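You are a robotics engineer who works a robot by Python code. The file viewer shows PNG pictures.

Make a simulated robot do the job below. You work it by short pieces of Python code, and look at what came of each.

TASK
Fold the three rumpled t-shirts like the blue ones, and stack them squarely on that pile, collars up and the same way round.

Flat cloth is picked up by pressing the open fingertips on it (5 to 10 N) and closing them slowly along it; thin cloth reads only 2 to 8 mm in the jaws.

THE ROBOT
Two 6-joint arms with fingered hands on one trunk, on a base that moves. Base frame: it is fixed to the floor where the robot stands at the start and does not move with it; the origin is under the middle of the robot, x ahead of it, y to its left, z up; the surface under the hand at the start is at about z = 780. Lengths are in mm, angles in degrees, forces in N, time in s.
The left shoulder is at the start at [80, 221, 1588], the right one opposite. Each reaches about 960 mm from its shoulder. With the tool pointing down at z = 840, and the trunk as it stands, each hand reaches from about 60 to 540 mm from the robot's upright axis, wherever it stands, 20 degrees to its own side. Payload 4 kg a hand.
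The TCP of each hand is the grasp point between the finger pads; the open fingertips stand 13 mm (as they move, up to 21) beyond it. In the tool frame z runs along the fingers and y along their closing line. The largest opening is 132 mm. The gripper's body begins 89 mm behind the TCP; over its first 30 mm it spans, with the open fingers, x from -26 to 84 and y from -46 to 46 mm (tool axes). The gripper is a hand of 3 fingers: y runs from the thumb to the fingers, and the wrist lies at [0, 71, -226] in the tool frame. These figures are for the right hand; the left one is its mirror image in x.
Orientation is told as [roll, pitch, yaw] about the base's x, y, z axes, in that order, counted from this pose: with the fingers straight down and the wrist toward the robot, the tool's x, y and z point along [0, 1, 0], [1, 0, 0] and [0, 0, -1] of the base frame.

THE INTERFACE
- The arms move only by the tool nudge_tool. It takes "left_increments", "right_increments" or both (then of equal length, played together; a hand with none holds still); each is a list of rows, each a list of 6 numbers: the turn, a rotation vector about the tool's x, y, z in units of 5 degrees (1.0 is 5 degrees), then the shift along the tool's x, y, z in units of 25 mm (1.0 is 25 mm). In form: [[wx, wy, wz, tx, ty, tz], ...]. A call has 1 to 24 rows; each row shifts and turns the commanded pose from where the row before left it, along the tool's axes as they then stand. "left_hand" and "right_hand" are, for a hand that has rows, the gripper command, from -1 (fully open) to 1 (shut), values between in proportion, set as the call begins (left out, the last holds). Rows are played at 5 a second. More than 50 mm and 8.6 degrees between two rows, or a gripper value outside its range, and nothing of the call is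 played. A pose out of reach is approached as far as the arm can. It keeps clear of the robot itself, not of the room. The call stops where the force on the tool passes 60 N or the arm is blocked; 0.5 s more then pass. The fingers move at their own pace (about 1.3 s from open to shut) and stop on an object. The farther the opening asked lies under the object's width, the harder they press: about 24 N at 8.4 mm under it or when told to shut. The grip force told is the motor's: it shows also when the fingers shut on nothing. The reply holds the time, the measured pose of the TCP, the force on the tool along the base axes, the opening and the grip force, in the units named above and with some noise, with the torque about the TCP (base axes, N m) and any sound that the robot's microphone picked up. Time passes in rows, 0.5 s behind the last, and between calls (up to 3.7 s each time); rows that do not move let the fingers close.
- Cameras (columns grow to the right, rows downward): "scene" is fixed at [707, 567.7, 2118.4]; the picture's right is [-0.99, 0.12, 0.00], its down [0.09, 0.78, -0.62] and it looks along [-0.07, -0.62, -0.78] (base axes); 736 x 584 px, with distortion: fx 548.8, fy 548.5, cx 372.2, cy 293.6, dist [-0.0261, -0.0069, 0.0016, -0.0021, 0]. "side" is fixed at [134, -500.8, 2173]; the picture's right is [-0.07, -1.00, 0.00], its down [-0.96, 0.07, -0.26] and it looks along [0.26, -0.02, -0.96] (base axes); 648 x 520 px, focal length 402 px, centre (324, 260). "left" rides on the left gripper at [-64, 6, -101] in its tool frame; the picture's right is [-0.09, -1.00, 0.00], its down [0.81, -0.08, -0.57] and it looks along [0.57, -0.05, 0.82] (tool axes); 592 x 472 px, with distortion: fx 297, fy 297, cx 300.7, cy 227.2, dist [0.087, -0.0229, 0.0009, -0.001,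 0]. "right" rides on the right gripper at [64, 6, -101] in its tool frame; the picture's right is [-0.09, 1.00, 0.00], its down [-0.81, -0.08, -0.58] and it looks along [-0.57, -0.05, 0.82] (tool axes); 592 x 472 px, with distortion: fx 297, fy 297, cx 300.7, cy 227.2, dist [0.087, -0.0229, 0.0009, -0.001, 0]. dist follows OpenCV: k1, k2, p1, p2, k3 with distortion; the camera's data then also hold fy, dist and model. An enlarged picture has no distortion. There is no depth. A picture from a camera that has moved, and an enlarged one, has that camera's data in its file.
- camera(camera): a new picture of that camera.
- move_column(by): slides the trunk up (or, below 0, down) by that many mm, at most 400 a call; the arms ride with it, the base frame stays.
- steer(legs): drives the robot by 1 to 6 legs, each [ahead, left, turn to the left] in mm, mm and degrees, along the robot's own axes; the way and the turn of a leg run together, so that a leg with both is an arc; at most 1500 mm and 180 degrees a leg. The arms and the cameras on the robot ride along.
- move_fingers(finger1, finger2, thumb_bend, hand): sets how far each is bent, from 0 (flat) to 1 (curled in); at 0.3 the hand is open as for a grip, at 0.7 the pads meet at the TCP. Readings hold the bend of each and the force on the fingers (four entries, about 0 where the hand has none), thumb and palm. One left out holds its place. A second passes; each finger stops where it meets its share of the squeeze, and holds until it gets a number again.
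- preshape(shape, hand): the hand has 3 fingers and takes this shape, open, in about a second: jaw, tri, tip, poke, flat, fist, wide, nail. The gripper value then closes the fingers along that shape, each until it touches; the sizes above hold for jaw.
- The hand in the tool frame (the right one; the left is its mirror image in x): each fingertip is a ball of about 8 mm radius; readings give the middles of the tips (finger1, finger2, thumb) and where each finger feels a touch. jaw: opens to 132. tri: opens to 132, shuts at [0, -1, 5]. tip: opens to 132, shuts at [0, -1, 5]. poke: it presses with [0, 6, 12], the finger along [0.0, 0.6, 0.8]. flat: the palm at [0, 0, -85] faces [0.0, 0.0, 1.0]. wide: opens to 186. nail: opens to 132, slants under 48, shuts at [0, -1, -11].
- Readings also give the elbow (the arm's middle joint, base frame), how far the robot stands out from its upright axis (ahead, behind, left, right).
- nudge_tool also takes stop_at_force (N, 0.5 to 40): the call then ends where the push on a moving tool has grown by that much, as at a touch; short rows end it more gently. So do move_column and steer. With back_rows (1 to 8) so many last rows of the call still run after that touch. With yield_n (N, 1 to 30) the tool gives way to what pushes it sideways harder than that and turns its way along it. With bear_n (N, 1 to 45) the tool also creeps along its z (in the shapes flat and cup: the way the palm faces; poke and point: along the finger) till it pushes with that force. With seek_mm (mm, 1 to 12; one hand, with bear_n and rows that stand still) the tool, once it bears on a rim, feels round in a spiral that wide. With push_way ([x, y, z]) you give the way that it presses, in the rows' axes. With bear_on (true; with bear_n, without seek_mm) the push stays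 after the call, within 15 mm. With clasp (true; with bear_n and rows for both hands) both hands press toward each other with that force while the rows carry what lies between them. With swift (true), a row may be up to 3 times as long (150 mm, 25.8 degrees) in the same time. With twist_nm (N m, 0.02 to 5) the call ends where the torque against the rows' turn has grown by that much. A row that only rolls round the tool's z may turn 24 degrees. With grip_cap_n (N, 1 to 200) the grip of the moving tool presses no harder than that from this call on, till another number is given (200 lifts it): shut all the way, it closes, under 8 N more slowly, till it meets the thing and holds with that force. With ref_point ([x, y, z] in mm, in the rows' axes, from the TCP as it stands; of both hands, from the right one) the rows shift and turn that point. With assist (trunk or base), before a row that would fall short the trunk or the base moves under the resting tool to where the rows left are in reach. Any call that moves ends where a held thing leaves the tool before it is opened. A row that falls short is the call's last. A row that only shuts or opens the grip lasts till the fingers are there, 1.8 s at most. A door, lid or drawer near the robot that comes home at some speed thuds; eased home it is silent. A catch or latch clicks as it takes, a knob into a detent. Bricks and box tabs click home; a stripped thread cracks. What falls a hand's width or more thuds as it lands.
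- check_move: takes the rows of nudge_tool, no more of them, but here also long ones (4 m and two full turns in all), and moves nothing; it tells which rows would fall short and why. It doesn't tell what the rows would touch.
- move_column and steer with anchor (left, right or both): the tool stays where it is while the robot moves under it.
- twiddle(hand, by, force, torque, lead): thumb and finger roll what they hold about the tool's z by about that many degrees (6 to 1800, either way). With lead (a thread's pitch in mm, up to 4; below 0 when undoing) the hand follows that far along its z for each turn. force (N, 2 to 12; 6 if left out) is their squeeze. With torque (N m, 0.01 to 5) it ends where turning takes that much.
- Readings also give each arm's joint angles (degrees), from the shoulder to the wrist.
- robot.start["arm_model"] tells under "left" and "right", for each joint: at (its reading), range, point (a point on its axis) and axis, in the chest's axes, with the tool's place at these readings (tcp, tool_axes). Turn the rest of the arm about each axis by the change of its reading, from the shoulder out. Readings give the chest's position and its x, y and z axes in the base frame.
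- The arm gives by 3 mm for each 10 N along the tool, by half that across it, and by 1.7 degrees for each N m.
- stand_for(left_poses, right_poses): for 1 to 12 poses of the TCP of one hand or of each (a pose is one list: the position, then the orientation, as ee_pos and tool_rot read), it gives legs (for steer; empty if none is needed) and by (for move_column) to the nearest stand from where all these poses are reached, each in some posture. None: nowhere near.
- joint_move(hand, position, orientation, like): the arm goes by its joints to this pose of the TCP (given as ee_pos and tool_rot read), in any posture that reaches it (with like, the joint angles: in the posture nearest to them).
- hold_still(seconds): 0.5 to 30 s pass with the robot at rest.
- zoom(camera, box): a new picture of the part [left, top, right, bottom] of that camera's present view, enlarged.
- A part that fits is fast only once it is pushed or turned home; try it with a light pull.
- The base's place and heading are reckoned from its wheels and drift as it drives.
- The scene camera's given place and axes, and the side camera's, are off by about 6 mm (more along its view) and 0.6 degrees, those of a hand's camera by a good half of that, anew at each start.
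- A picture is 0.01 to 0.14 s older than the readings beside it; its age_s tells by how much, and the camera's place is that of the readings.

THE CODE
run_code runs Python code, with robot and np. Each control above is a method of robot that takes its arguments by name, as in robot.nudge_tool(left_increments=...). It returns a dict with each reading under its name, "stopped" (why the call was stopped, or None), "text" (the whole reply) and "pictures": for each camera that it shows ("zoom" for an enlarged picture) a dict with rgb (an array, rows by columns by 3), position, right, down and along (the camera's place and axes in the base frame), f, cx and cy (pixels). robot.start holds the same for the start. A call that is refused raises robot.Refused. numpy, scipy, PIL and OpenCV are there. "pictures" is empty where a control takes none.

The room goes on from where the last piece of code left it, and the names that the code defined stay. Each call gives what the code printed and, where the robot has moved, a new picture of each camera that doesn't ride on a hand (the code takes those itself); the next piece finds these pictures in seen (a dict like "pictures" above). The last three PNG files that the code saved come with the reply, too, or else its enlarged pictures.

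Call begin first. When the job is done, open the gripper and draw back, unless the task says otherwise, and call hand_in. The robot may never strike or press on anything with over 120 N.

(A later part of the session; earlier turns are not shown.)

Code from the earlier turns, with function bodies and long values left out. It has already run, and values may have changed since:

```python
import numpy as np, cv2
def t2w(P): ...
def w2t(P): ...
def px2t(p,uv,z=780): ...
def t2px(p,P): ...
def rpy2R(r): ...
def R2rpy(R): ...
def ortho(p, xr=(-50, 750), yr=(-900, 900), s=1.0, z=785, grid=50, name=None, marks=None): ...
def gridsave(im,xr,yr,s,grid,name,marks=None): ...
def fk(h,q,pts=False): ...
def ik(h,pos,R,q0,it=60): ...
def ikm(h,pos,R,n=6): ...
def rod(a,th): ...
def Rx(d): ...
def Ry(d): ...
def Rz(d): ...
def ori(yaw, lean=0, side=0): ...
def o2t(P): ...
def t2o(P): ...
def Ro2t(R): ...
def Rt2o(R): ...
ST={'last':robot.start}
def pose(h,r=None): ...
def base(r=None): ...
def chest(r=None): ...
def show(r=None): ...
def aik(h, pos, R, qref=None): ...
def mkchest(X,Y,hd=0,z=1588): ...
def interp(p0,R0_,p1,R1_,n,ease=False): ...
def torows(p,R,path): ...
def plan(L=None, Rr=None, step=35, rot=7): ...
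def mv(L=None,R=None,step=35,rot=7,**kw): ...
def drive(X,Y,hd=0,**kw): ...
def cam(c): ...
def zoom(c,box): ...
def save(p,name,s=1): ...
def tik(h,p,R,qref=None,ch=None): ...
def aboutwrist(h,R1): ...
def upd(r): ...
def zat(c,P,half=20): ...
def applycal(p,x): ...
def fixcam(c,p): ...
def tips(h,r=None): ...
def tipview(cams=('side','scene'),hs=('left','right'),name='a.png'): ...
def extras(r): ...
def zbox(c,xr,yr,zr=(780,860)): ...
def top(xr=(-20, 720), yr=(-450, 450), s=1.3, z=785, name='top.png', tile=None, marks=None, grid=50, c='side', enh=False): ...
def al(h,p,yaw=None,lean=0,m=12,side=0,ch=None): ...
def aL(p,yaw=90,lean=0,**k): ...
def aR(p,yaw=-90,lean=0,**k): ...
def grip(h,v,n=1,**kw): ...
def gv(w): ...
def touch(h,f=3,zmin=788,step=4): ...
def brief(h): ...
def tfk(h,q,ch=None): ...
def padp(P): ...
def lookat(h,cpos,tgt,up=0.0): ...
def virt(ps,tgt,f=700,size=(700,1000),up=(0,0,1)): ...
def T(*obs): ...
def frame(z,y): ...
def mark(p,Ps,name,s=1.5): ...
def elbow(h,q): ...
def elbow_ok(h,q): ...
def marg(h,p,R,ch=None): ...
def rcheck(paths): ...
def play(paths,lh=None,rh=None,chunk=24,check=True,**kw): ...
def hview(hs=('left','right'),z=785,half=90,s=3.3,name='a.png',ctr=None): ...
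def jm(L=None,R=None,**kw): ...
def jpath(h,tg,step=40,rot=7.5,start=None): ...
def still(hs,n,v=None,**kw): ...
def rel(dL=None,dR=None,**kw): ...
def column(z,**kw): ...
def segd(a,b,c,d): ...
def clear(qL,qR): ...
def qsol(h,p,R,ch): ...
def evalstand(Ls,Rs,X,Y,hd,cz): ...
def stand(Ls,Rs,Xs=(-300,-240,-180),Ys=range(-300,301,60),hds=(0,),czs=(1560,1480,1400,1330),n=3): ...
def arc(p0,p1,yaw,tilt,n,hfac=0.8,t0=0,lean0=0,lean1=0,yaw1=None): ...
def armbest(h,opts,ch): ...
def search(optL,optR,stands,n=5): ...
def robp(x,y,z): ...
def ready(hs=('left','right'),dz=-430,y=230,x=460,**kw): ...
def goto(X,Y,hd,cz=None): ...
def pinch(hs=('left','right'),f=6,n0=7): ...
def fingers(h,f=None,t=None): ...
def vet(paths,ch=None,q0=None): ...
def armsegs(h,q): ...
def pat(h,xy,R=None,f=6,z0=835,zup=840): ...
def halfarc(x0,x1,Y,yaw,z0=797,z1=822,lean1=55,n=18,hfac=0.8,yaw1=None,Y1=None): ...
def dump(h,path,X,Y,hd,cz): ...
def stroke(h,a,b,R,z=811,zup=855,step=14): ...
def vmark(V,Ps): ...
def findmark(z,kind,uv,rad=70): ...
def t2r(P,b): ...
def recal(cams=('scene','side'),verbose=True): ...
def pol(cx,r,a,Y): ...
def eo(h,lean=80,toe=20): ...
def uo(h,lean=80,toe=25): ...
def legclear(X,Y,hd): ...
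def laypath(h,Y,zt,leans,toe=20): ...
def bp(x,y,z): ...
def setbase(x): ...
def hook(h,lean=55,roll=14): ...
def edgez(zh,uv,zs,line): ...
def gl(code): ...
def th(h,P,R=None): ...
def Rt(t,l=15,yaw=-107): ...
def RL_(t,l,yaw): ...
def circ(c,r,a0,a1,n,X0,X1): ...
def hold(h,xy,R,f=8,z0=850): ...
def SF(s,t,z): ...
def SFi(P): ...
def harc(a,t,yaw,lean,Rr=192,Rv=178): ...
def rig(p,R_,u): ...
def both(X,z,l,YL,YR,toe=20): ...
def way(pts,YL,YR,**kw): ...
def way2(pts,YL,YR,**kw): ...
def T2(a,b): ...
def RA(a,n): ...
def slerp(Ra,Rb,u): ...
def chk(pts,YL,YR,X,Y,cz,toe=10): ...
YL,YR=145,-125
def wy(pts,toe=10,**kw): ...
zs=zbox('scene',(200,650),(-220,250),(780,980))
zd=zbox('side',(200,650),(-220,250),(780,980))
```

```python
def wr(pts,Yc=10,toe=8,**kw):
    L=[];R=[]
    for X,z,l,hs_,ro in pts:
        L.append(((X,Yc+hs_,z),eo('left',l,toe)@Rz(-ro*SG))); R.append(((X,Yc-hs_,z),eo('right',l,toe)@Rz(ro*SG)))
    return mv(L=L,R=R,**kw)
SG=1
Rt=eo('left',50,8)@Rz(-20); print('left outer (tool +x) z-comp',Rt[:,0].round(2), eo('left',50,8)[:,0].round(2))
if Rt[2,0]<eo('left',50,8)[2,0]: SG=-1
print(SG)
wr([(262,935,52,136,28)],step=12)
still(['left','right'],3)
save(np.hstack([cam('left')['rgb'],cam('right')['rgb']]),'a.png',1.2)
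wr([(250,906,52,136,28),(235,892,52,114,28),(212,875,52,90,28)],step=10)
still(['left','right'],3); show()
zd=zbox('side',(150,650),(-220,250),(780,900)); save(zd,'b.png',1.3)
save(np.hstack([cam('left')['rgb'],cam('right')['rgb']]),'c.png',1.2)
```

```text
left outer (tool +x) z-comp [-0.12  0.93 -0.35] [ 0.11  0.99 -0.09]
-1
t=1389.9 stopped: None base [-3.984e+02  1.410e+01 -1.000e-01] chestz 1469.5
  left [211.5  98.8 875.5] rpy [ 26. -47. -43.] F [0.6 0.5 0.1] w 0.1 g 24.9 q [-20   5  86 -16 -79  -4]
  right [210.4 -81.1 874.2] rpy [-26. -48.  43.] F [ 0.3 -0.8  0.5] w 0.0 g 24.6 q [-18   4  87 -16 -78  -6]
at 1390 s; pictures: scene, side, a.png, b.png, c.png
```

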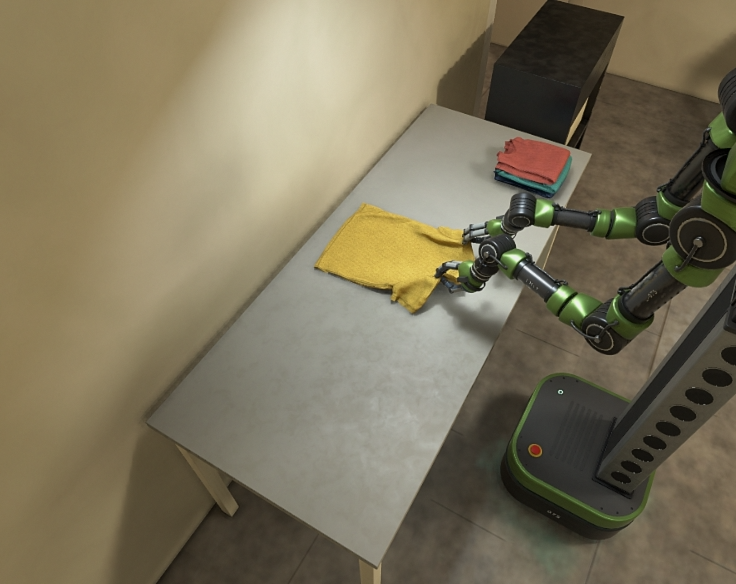

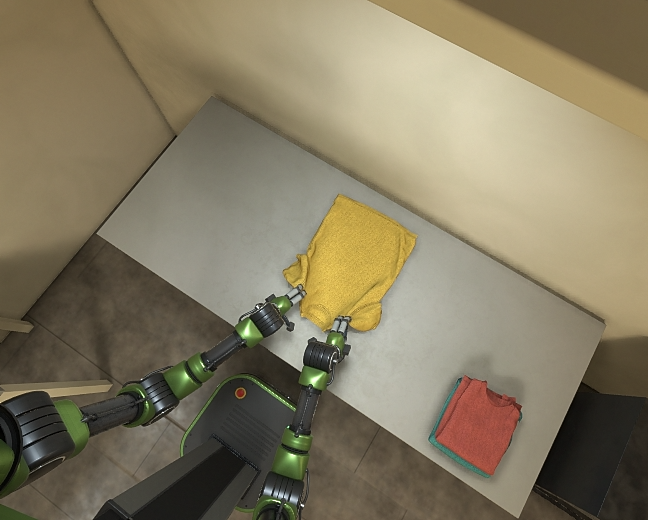

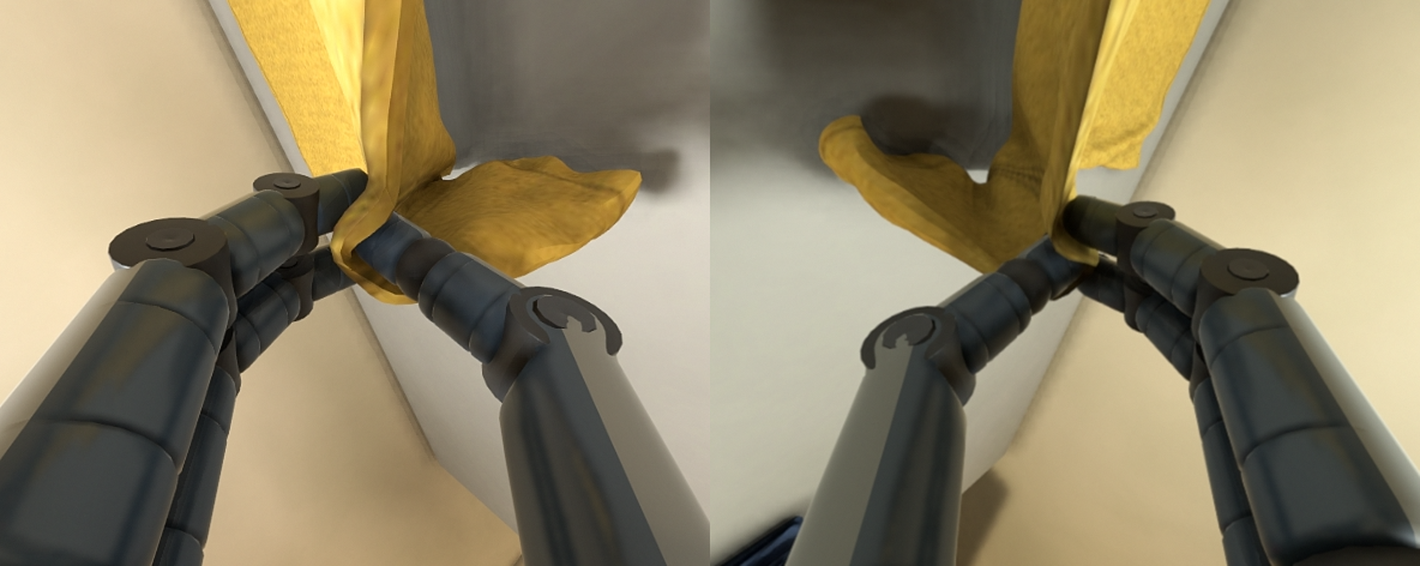

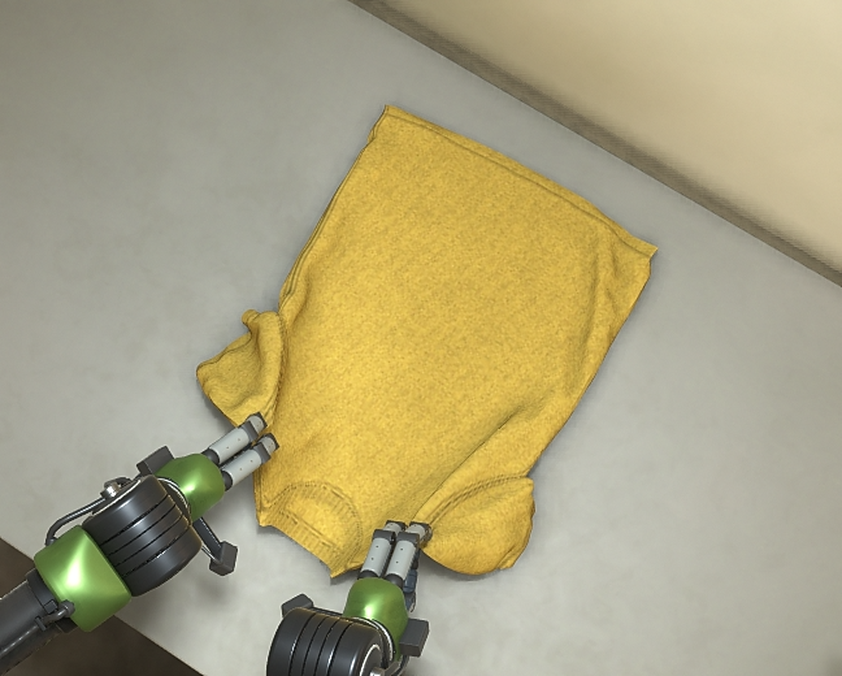

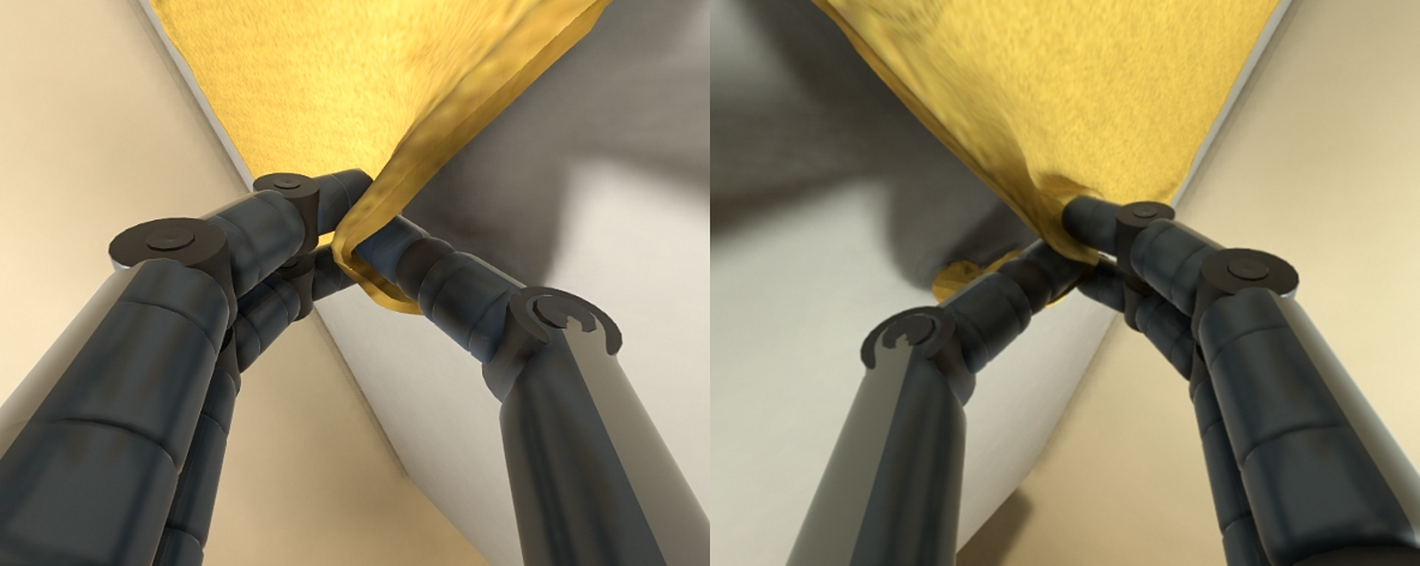

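```python
RLc=pose('left')[1]; RRc=pose('right')[1]
mv(L=[((210,115,868),RLc),((205,150,858),RLc)],R=[((210,-62,893),RRc),((205,-25,888),RRc)],step=10)
still(['left','right'],3); show()
zd=zbox('side',(150,650),(-220,250),(780,900)); save(zd,'b.png',1.3)
save(np.hstack([cam('left')['rgb'],cam('right')['rgb']]),'c.png',1.2)
```

```text
t=1392.8 stopped: None base [-3.984e+02  1.410e+01 -1.000e-01] chestz 1469.5
  left [206.  152.1 858.2] rpy [ 26. -47. -43.] F [-0.3  0.6  0.7] w 0.1 g 23.9 q [-13   2  87 -15 -75 -10]
  right [206.3 -23.7 888. ] rpy [-26. -48.  43.] F [-0.2 -0.  -0.5] w 0.0 g 24.1 q [-26   6  86 -17 -82   1]
at 1394 s; pictures: scene, side, b.png, c.png
```

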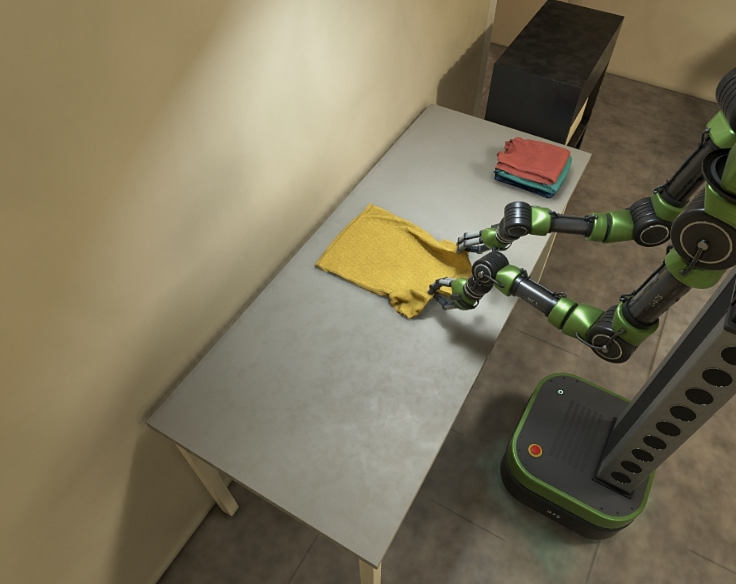

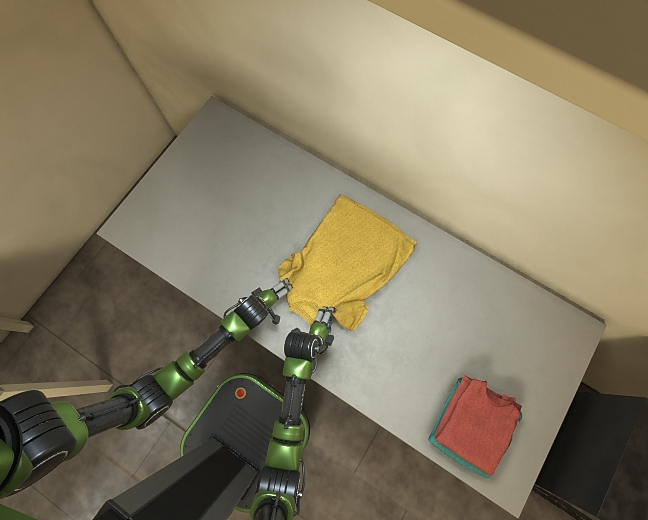

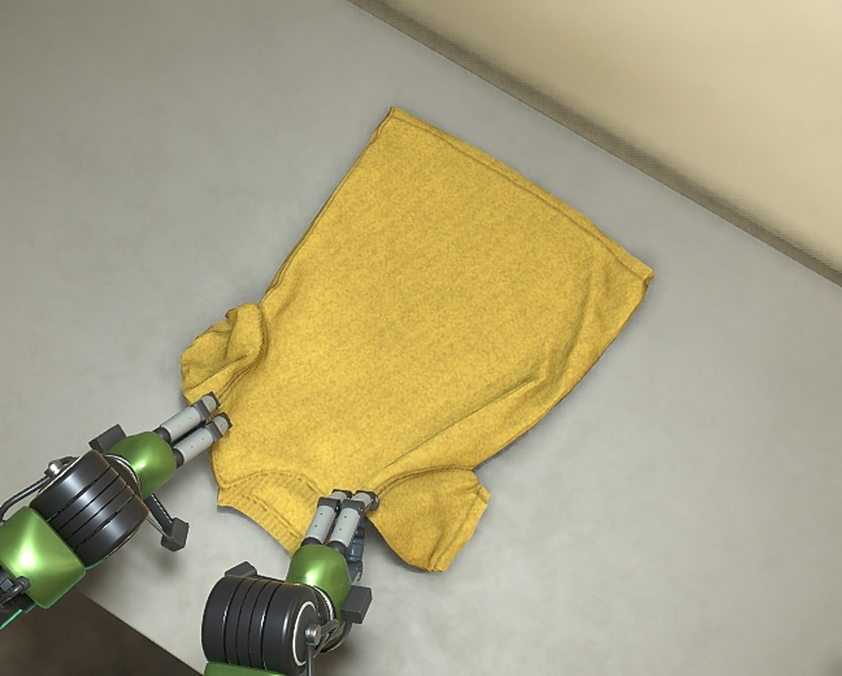

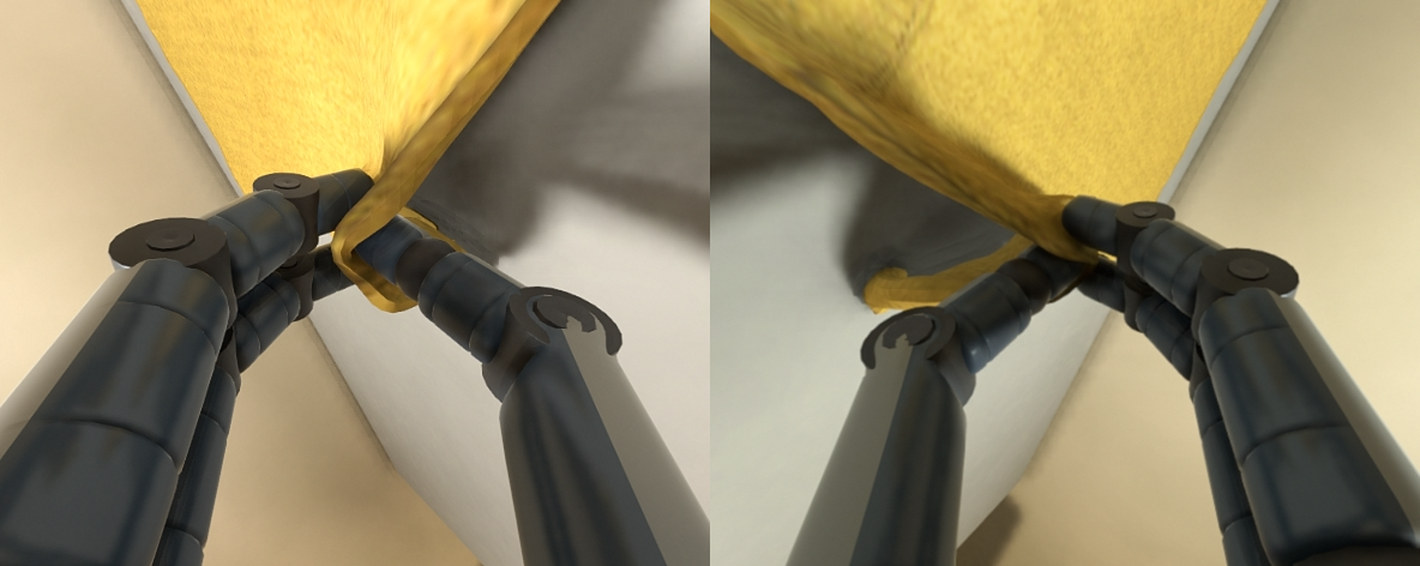

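```python
RL1=eo('left',48,8)@Rz(12); RR1=eo('right',48,8)@Rz(-12)
mv(L=[((185,140,845),RL1),((165,135,826),RL1)],R=[((185,-30,858),RR1),((165,-38,826),RR1)],step=10)
zd=zbox('side',(100,650),(-220,250),(780,860)); save(zd,'a.png',1.3)
RL1=eo('left',46,8); RR1=eo('right',46,8)
mv(L=[((150,145,820),RL1),((135,160,820),RL1)],R=[((150,-75,820),RR1),((135,-110,820),RR1)],step=10)
still(['left','right'],3); show()
top((40,680),(-300,320),1.5,790,'b.png')
save(np.hstack([cam('left')['rgb'],cam('right')['rgb']]),'c.png',1.2)
```

```text
t=1402.4 stopped: None base [-3.984e+02  1.410e+01 -1.000e-01] chestz 1469.5
  left [137.  158.8 820. ] rpy [ -8. -46.  -0.] F [ 0.7 -0.1  0.4] w 0.1 g 23.9 q [ -8  -5  90   6 -79   1]
  right [ 134.1 -108.7  819.4] rpy [  8. -46.  -0.] F [-0.9  0.8  0.8] w 0.0 g 24.1 q [-11  -4  90   5 -78   4]
at 1410 s; pictures: scene, side, a.png, b.png, c.png
```

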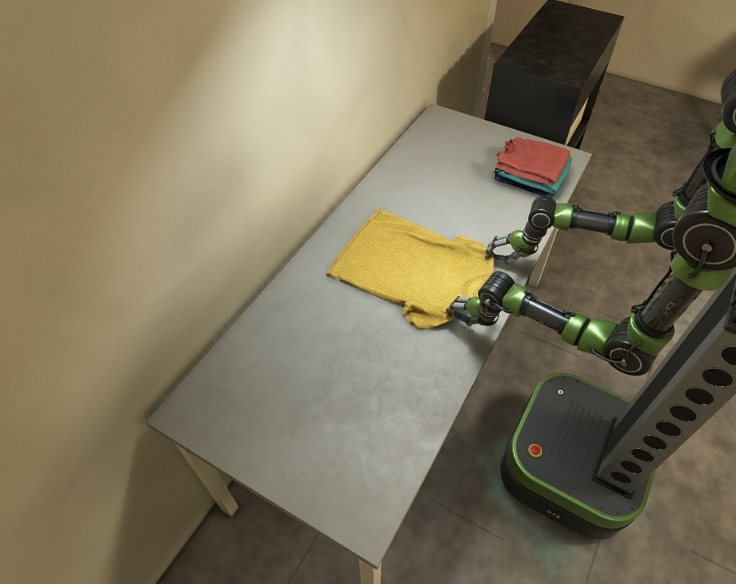

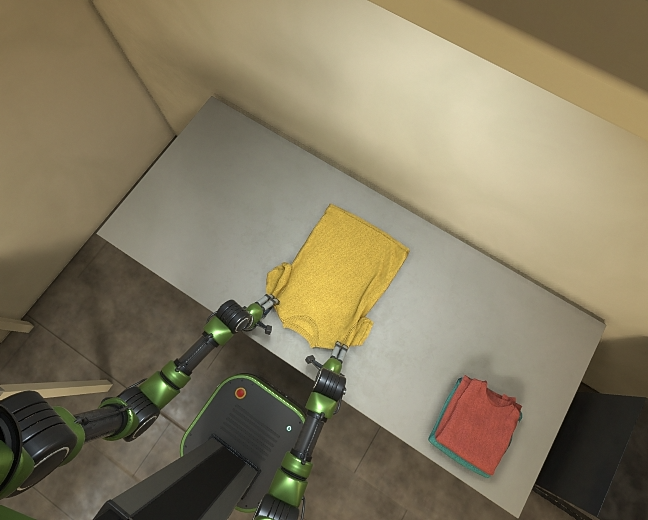

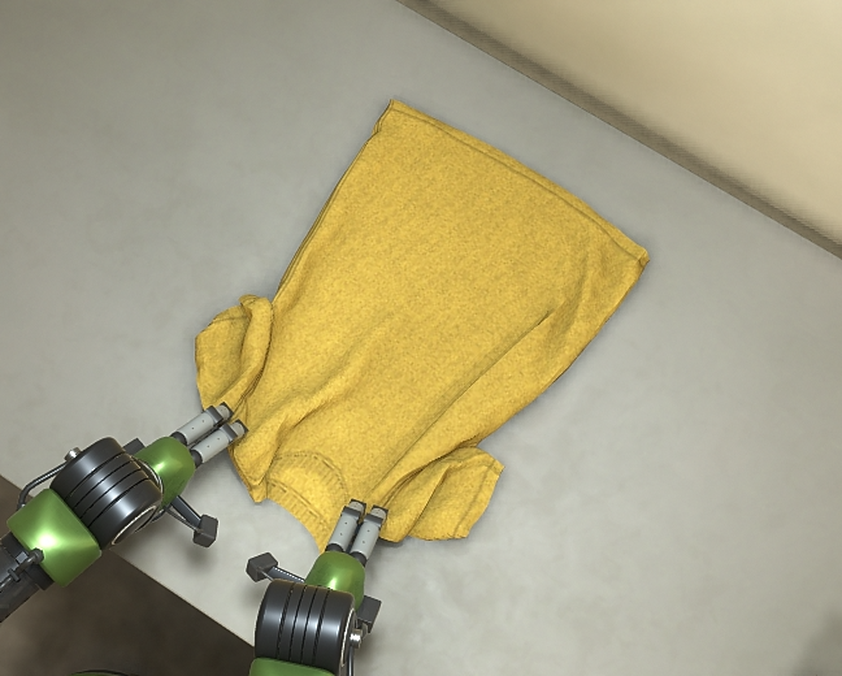

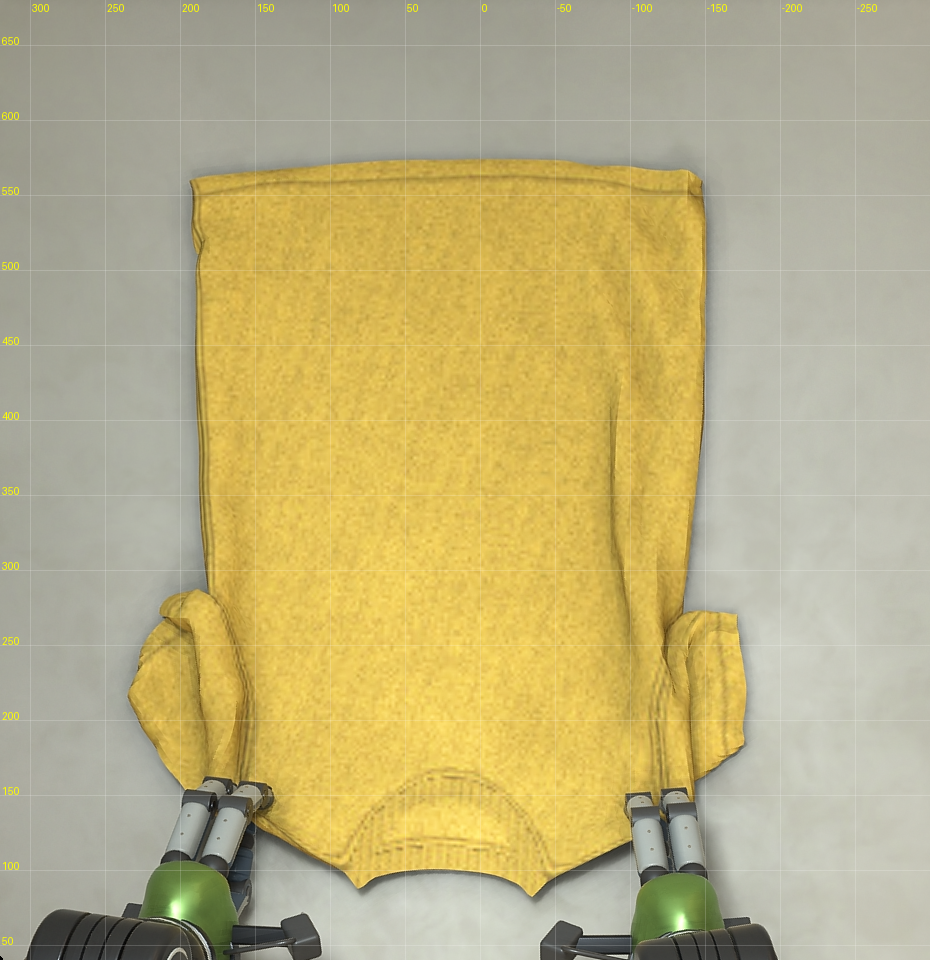

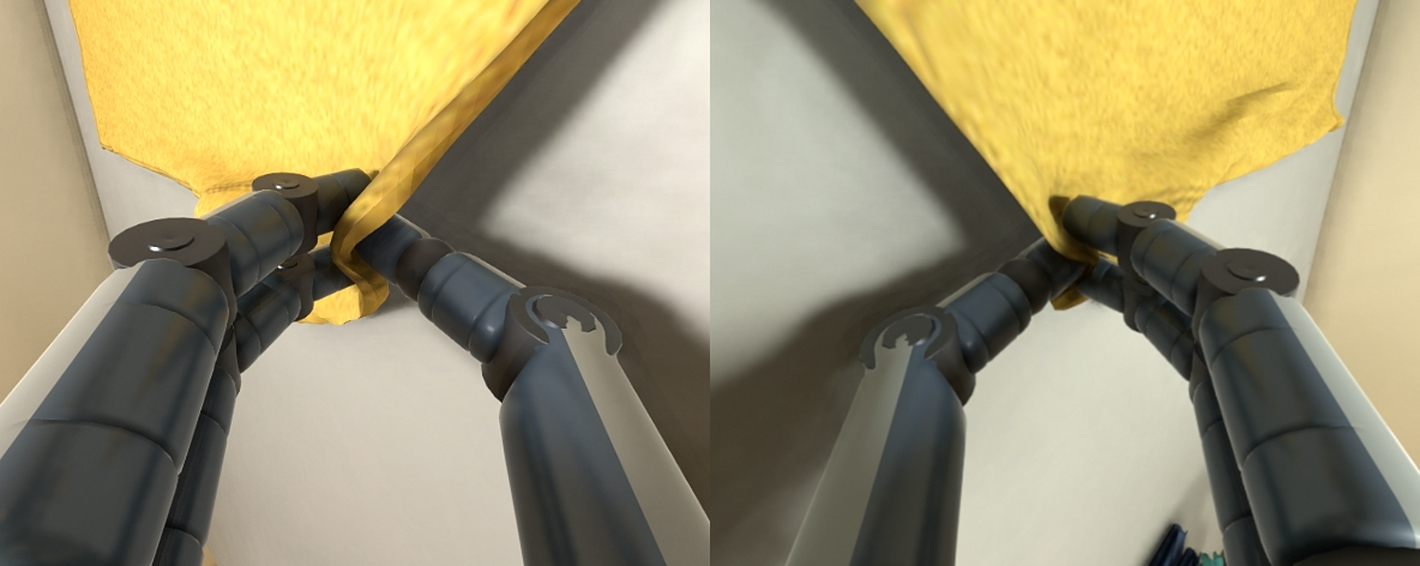

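```python
grip(['left','right'],gv(26),4)
pL=pose('left')[0]; pR=pose('right')[0]
mv(L=[(pL+[-22,3,0],None),(pL+[-42,8,8],None),(pL+[-60,15,70],None)],R=[(pR+[-22,-3,0],None),(pR+[-42,-8,8],None),(pR+[-60,-15,70],None)],step=12)
jm(L=((130,300,960),ori(100,10)),R=((130,-260,960),ori(-100,10)))
top((40,680),(-300,320),1.5,788,'a.png')
zs=zbox('scene',(100,330),(-220,270),(780,800)); save(zs,'b.png',1.3)
show()
```

```text
t=1422.5 stopped: None base [-3.984e+02  1.410e+01 -1.000e-01] chestz 1469.7
  left [130.6 300.8 959.4] rpy [-10.   2. 100.] F [-0.8  0.4  0. ] w 28.3 g 0.1 q [  19    7  103   44 -102   91]
  right [ 129.7 -258.9  960.7] rpy [  10.    2. -100.] F [ 0.7 -0.2 -0.3] w 26.0 g 0.1 q [  17    6  104   44 -102   91]
at 1423 s; pictures: scene, side, a.png, b.png
```

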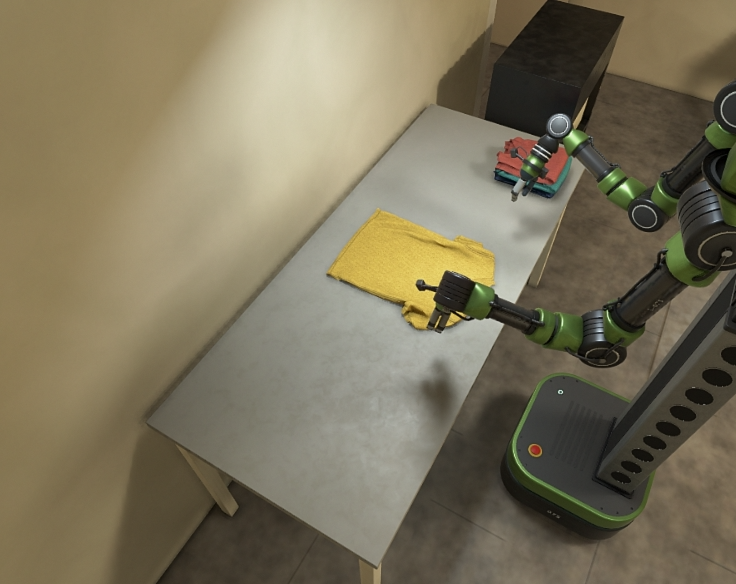

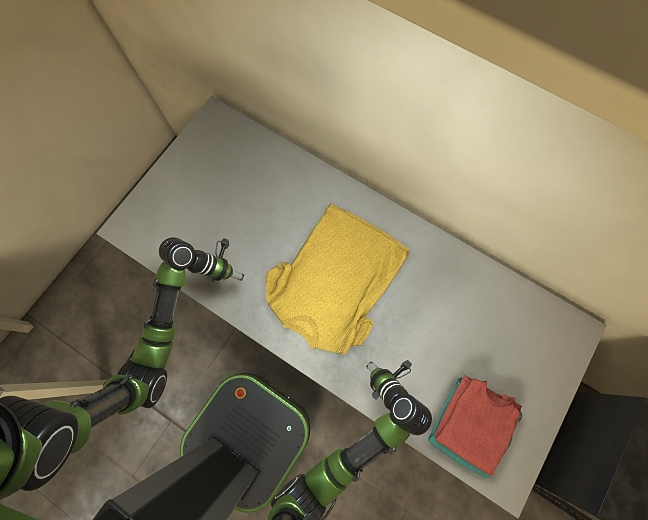

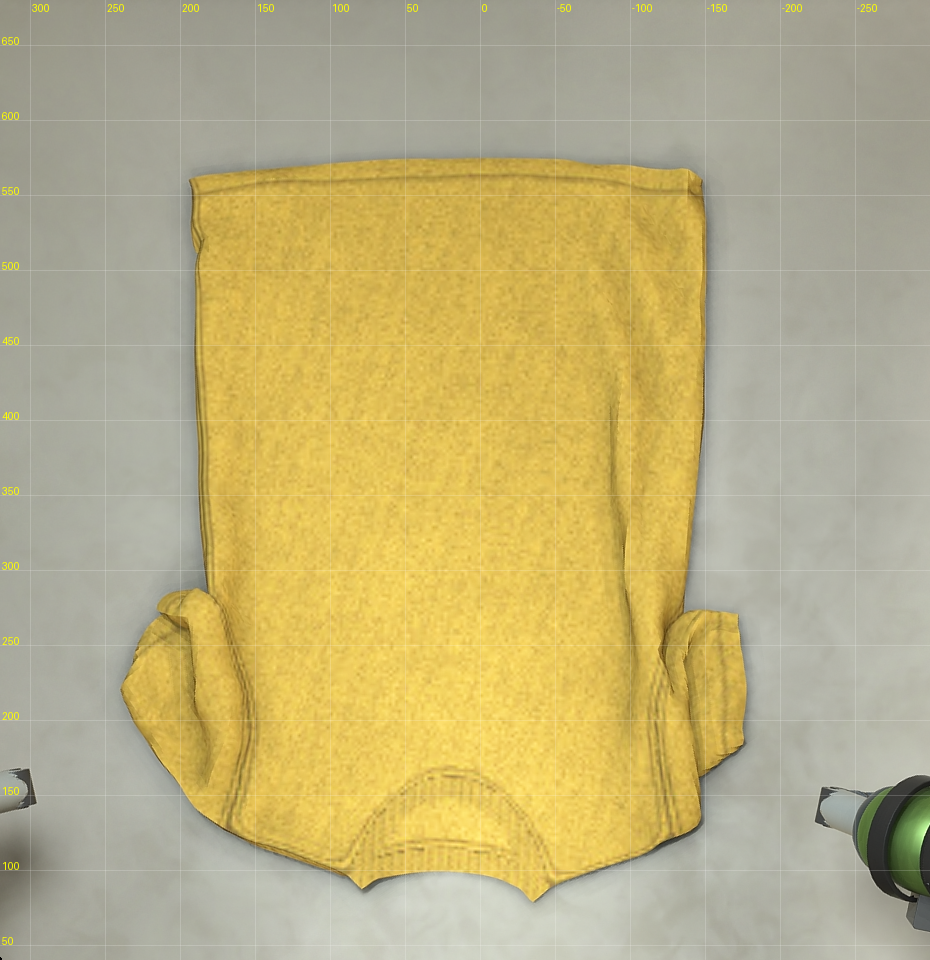

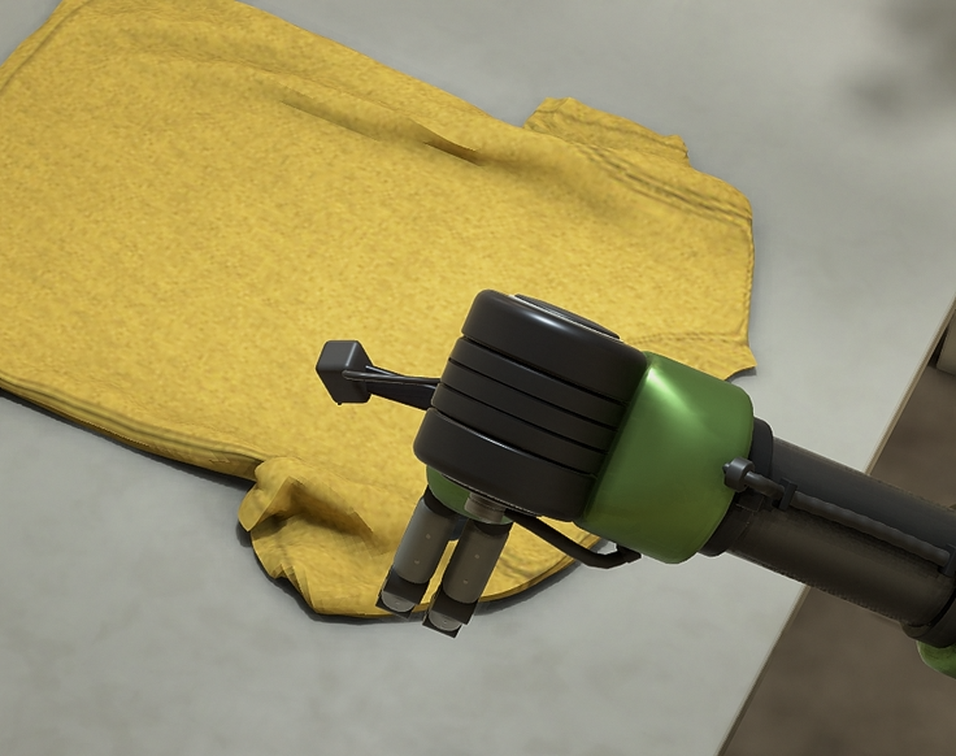

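```python
goto(-290,20,0); recal()
for yl in (0,20,-20,180,160,-160):
    print(yl,evalstand([(np.array([222,216,795.]),ori(yl)),(np.array([205,265,795.]),ori(yl))],[(np.array([225,-160,795.]),ori(-yl)),(np.array([205,-220,795.]),ori(-yl))],-290,20,0,1470))
jm(L=((222,218,870),ori(15)),R=((225,-160,870),ori(0)),lh=gv(36),rh=gv(36))
hview(z=787,half=90,s=3.6,name='a.png')
save(np.hstack([ST['camleft']['rgb'],ST['camright']['rgb']]),'b.png',1.2)
show()
```

```text
recal ['red', 'led'] [-3.55 -4.66 -0.05]
0 (-1, 0)
20 (-1, 0)
-20 (-1, 0)
180 (-1, 0)
160 (np.float64(16.065515815368997), np.float64(291.9643302840657))
-160 (np.float64(19.39195290975877), np.float64(219.63735341311792))
Traceback (most recent call last):
  File "code264", line 4, in <module>
    jm(L=((222,218,870),ori(15)),R=((225,-160,870),ori(0)),lh=gv(36),rh=gv(36))
    ~~^^^^^^^^^^^^^^^^^^^^^^^^^^^^^^^^^^^^^^^^^^^^^^^^^^^^^^^^^^^^^^^^^^^^^^^^^
  File "code37", line 6, in jm
    v=jpath(h,t,step=36); z0=pose(h)[0][2]; z1=v[-1][0][2]; n=len(v)
  File "code39", line 6, in jpath
    if not s: raise Exception('no ik')
              ^^^^^^^^^^^^^^^^^^^^^^^^
Exception: no ik
at 1425 s; pictures: scene, side, 1846_zoom.png
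```

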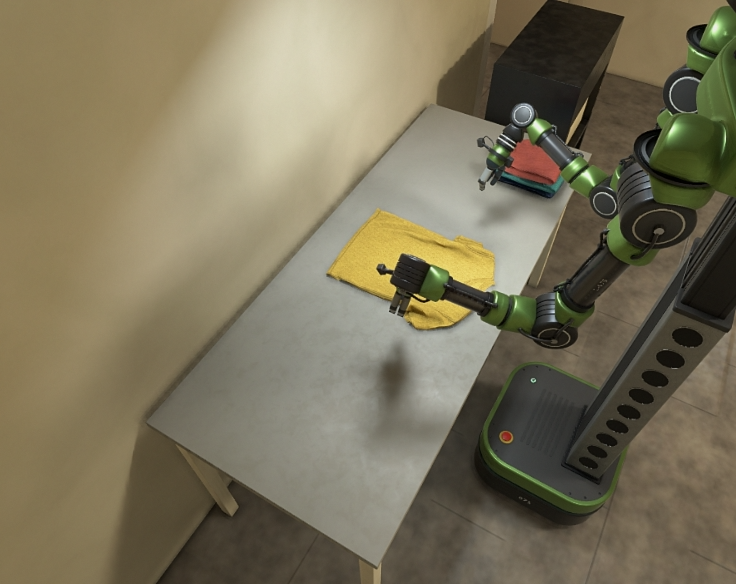

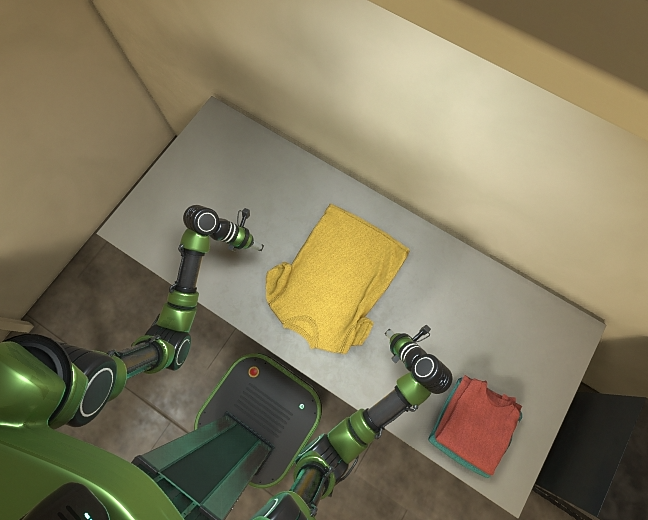

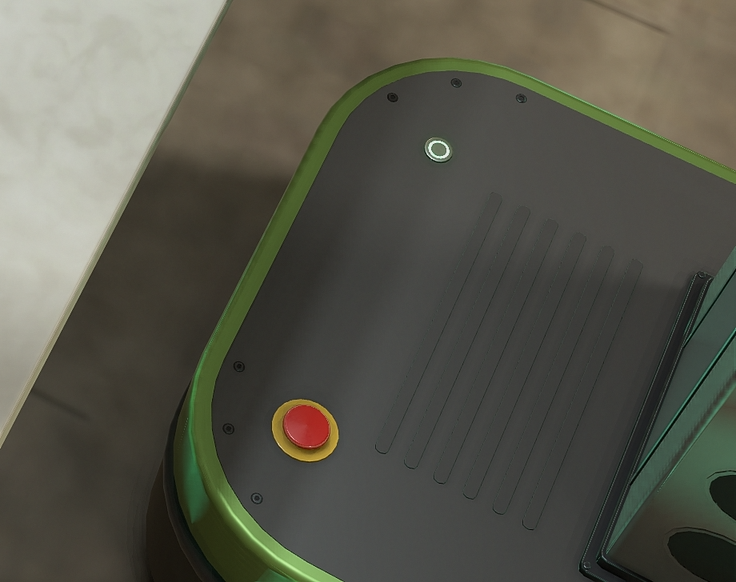

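```python
for yl in (160,164,168,172):
    print(yl,evalstand([],[(np.array([225,-160,795.]),ori(-yl)),(np.array([205,-220,795.]),ori(-yl))],-293,15,0,1470))
jm(L=((228,214,865),ori(155)),R=((225,-158,865),ori(-163)),lh=gv(36),rh=gv(36))
hview(z=787,half=90,s=3.6,name='a.png')
save(np.hstack([ST['camleft']['rgb'],ST['camright']['rgb']]),'b.png',1.2)
show()
```

```text
160 (np.float64(15.085294052699396), 999)
164 (np.float64(8.680311429628716), 999)
168 (np.float64(2.074933450742151), 999)
172 (-1, 0)
t=1427.2 stopped: None base [-2.911e+02  1.760e+01 -1.000e-01] chestz 1469.3
  left [228.7 214.  863.9] rpy [ -0.   0. 155.] F [-0.5  0.  -0.4] w 37.8 g 0.1 q [  1  -1  97  19 -60 150]
  right [ 227.  -157.7  864. ] rpy [  -0.    0. -163.] F [ 0.7 -0.2 -0.9] w 35.5 g 0.0 q [ -4  -1  97  10 -57 164]
at 1427 s; pictures: scene, side, a.png, b.png
```

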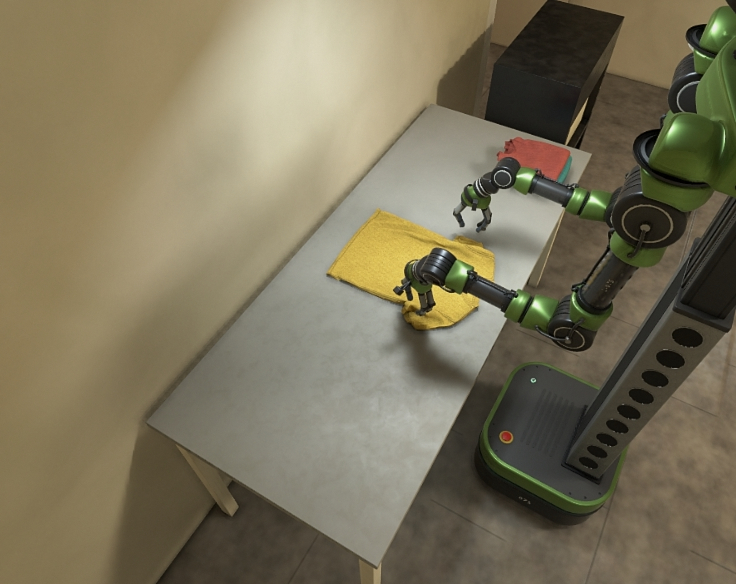

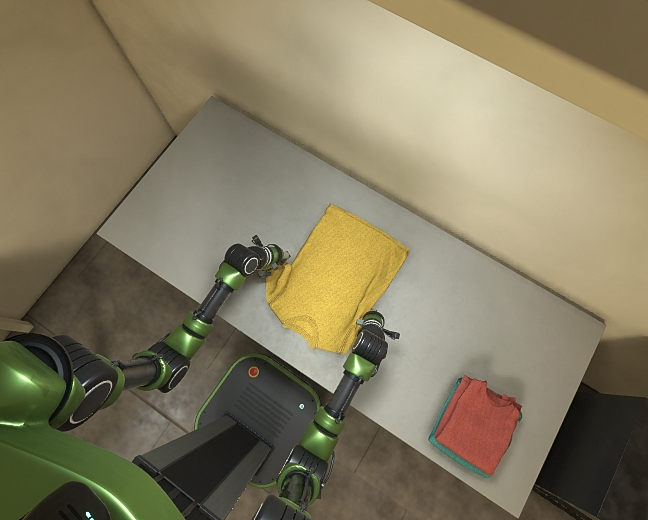

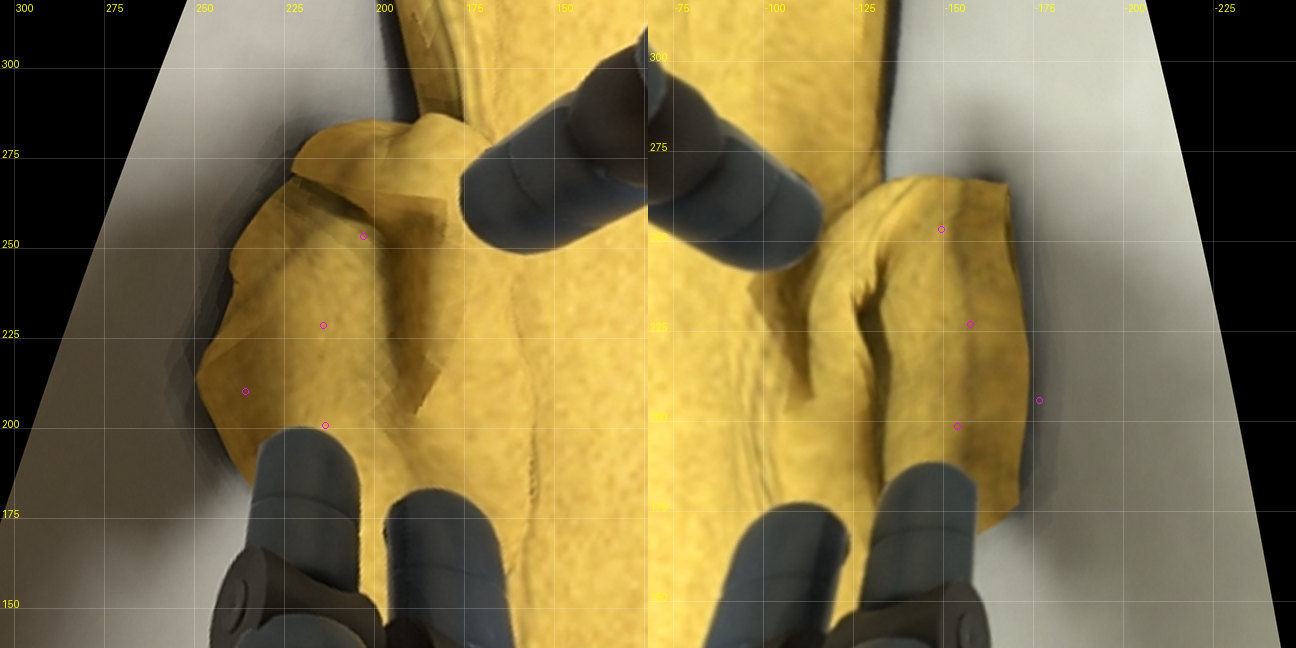

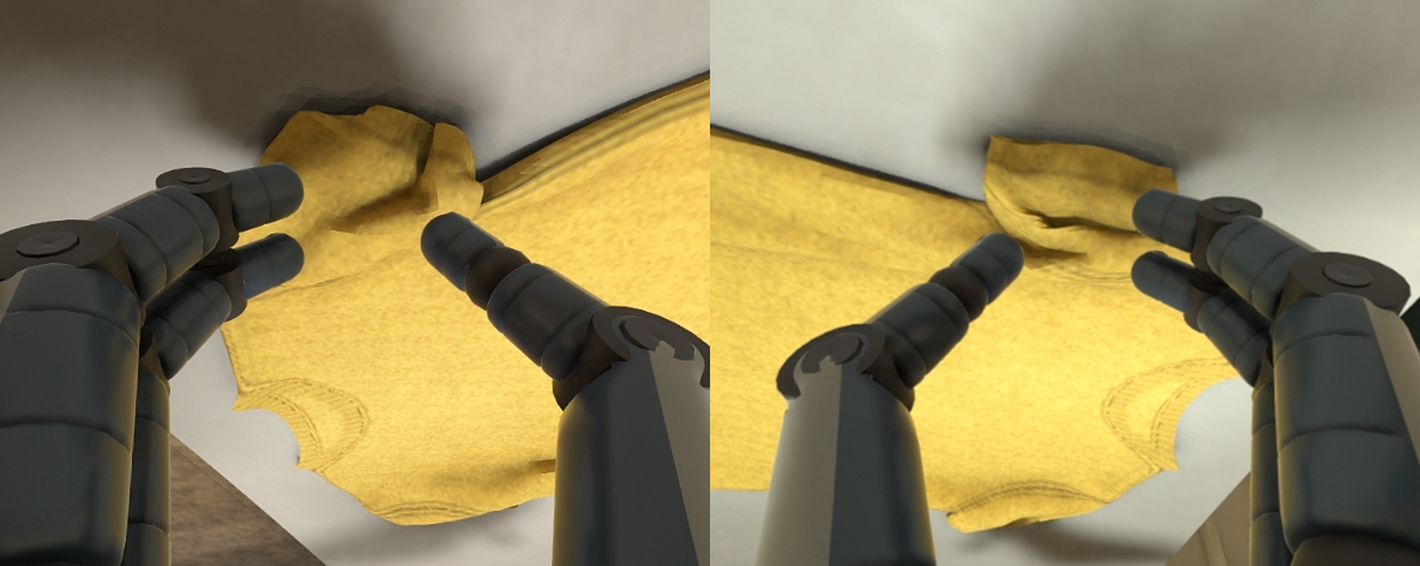

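```python
RLc=ori(155); RRc=ori(-163)
mv(L=[((228,220,830),RLc),((228,220,806),RLc)],R=[((223,-154,830),RRc),((223,-154,806),RRc)],step=14)
pinch(('left','right'),6)
mv(L=[((226,224,815),RLc),((216,245,815),ori(152)),((212,254,812),ori(152))],R=[((222,-160,815),RRc),((215,-195,815),ori(-155)),((212,-208,812),ori(-152))],step=8)
still(['left','right'],3); show()
top((40,680),(-300,320),1.5,788,'a.png')
save(np.hstack([cam('left')['rgb'],cam('right')['rgb']]),'b.png',1.2)
```

```text
left t 1430.9 [227.8 219.4 794.6] F [-1.7  1.3  7.9] w 31.7 g 3.2 [0.1, 0.1, 0.1, 0.0, 0.0, 0.0]
    right t 1430.9 [ 221.4 -154.1  797.2] F [-1.7  0.2  7. ] w 36.9 g 0.1 [0.0, 0.1, 0.1, 0.1, 0.1, 0.0]
    left t 1433.3 [227.8 220.4 792.2] F [-1.7  1.2  7.4] w 11.8 g 24.0 [0.1, 0.1, 0.0, 0.0, 0.0, 0.0]
    right t 1433.3 [ 222.8 -154.3  796.5] F [0.1 0.5 5.5] w 0.1 g 23.6 [0.1, 0.0, 0.0, 0.1, 0.0, 0.0]
t=1436.7 stopped: None base [-2.911e+02  1.760e+01 -1.000e-01] chestz 1468.7
  left [210.6 253.1 810.5] rpy [  0.   0. 152.] F [ 0.5  0.3 -0.7] w 11.5 g 24.5 q [  8  -2  89  27 -55 135]
  right [ 211.1 -207.8  809.8] rpy [   0.   -0. -152.] F [ 0.2  0.5 -0.1] w 0.1 g 24.0 q [  6  -2  89  26 -55 137]
at 1437 s; pictures: scene, side, a.png, b.png
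```

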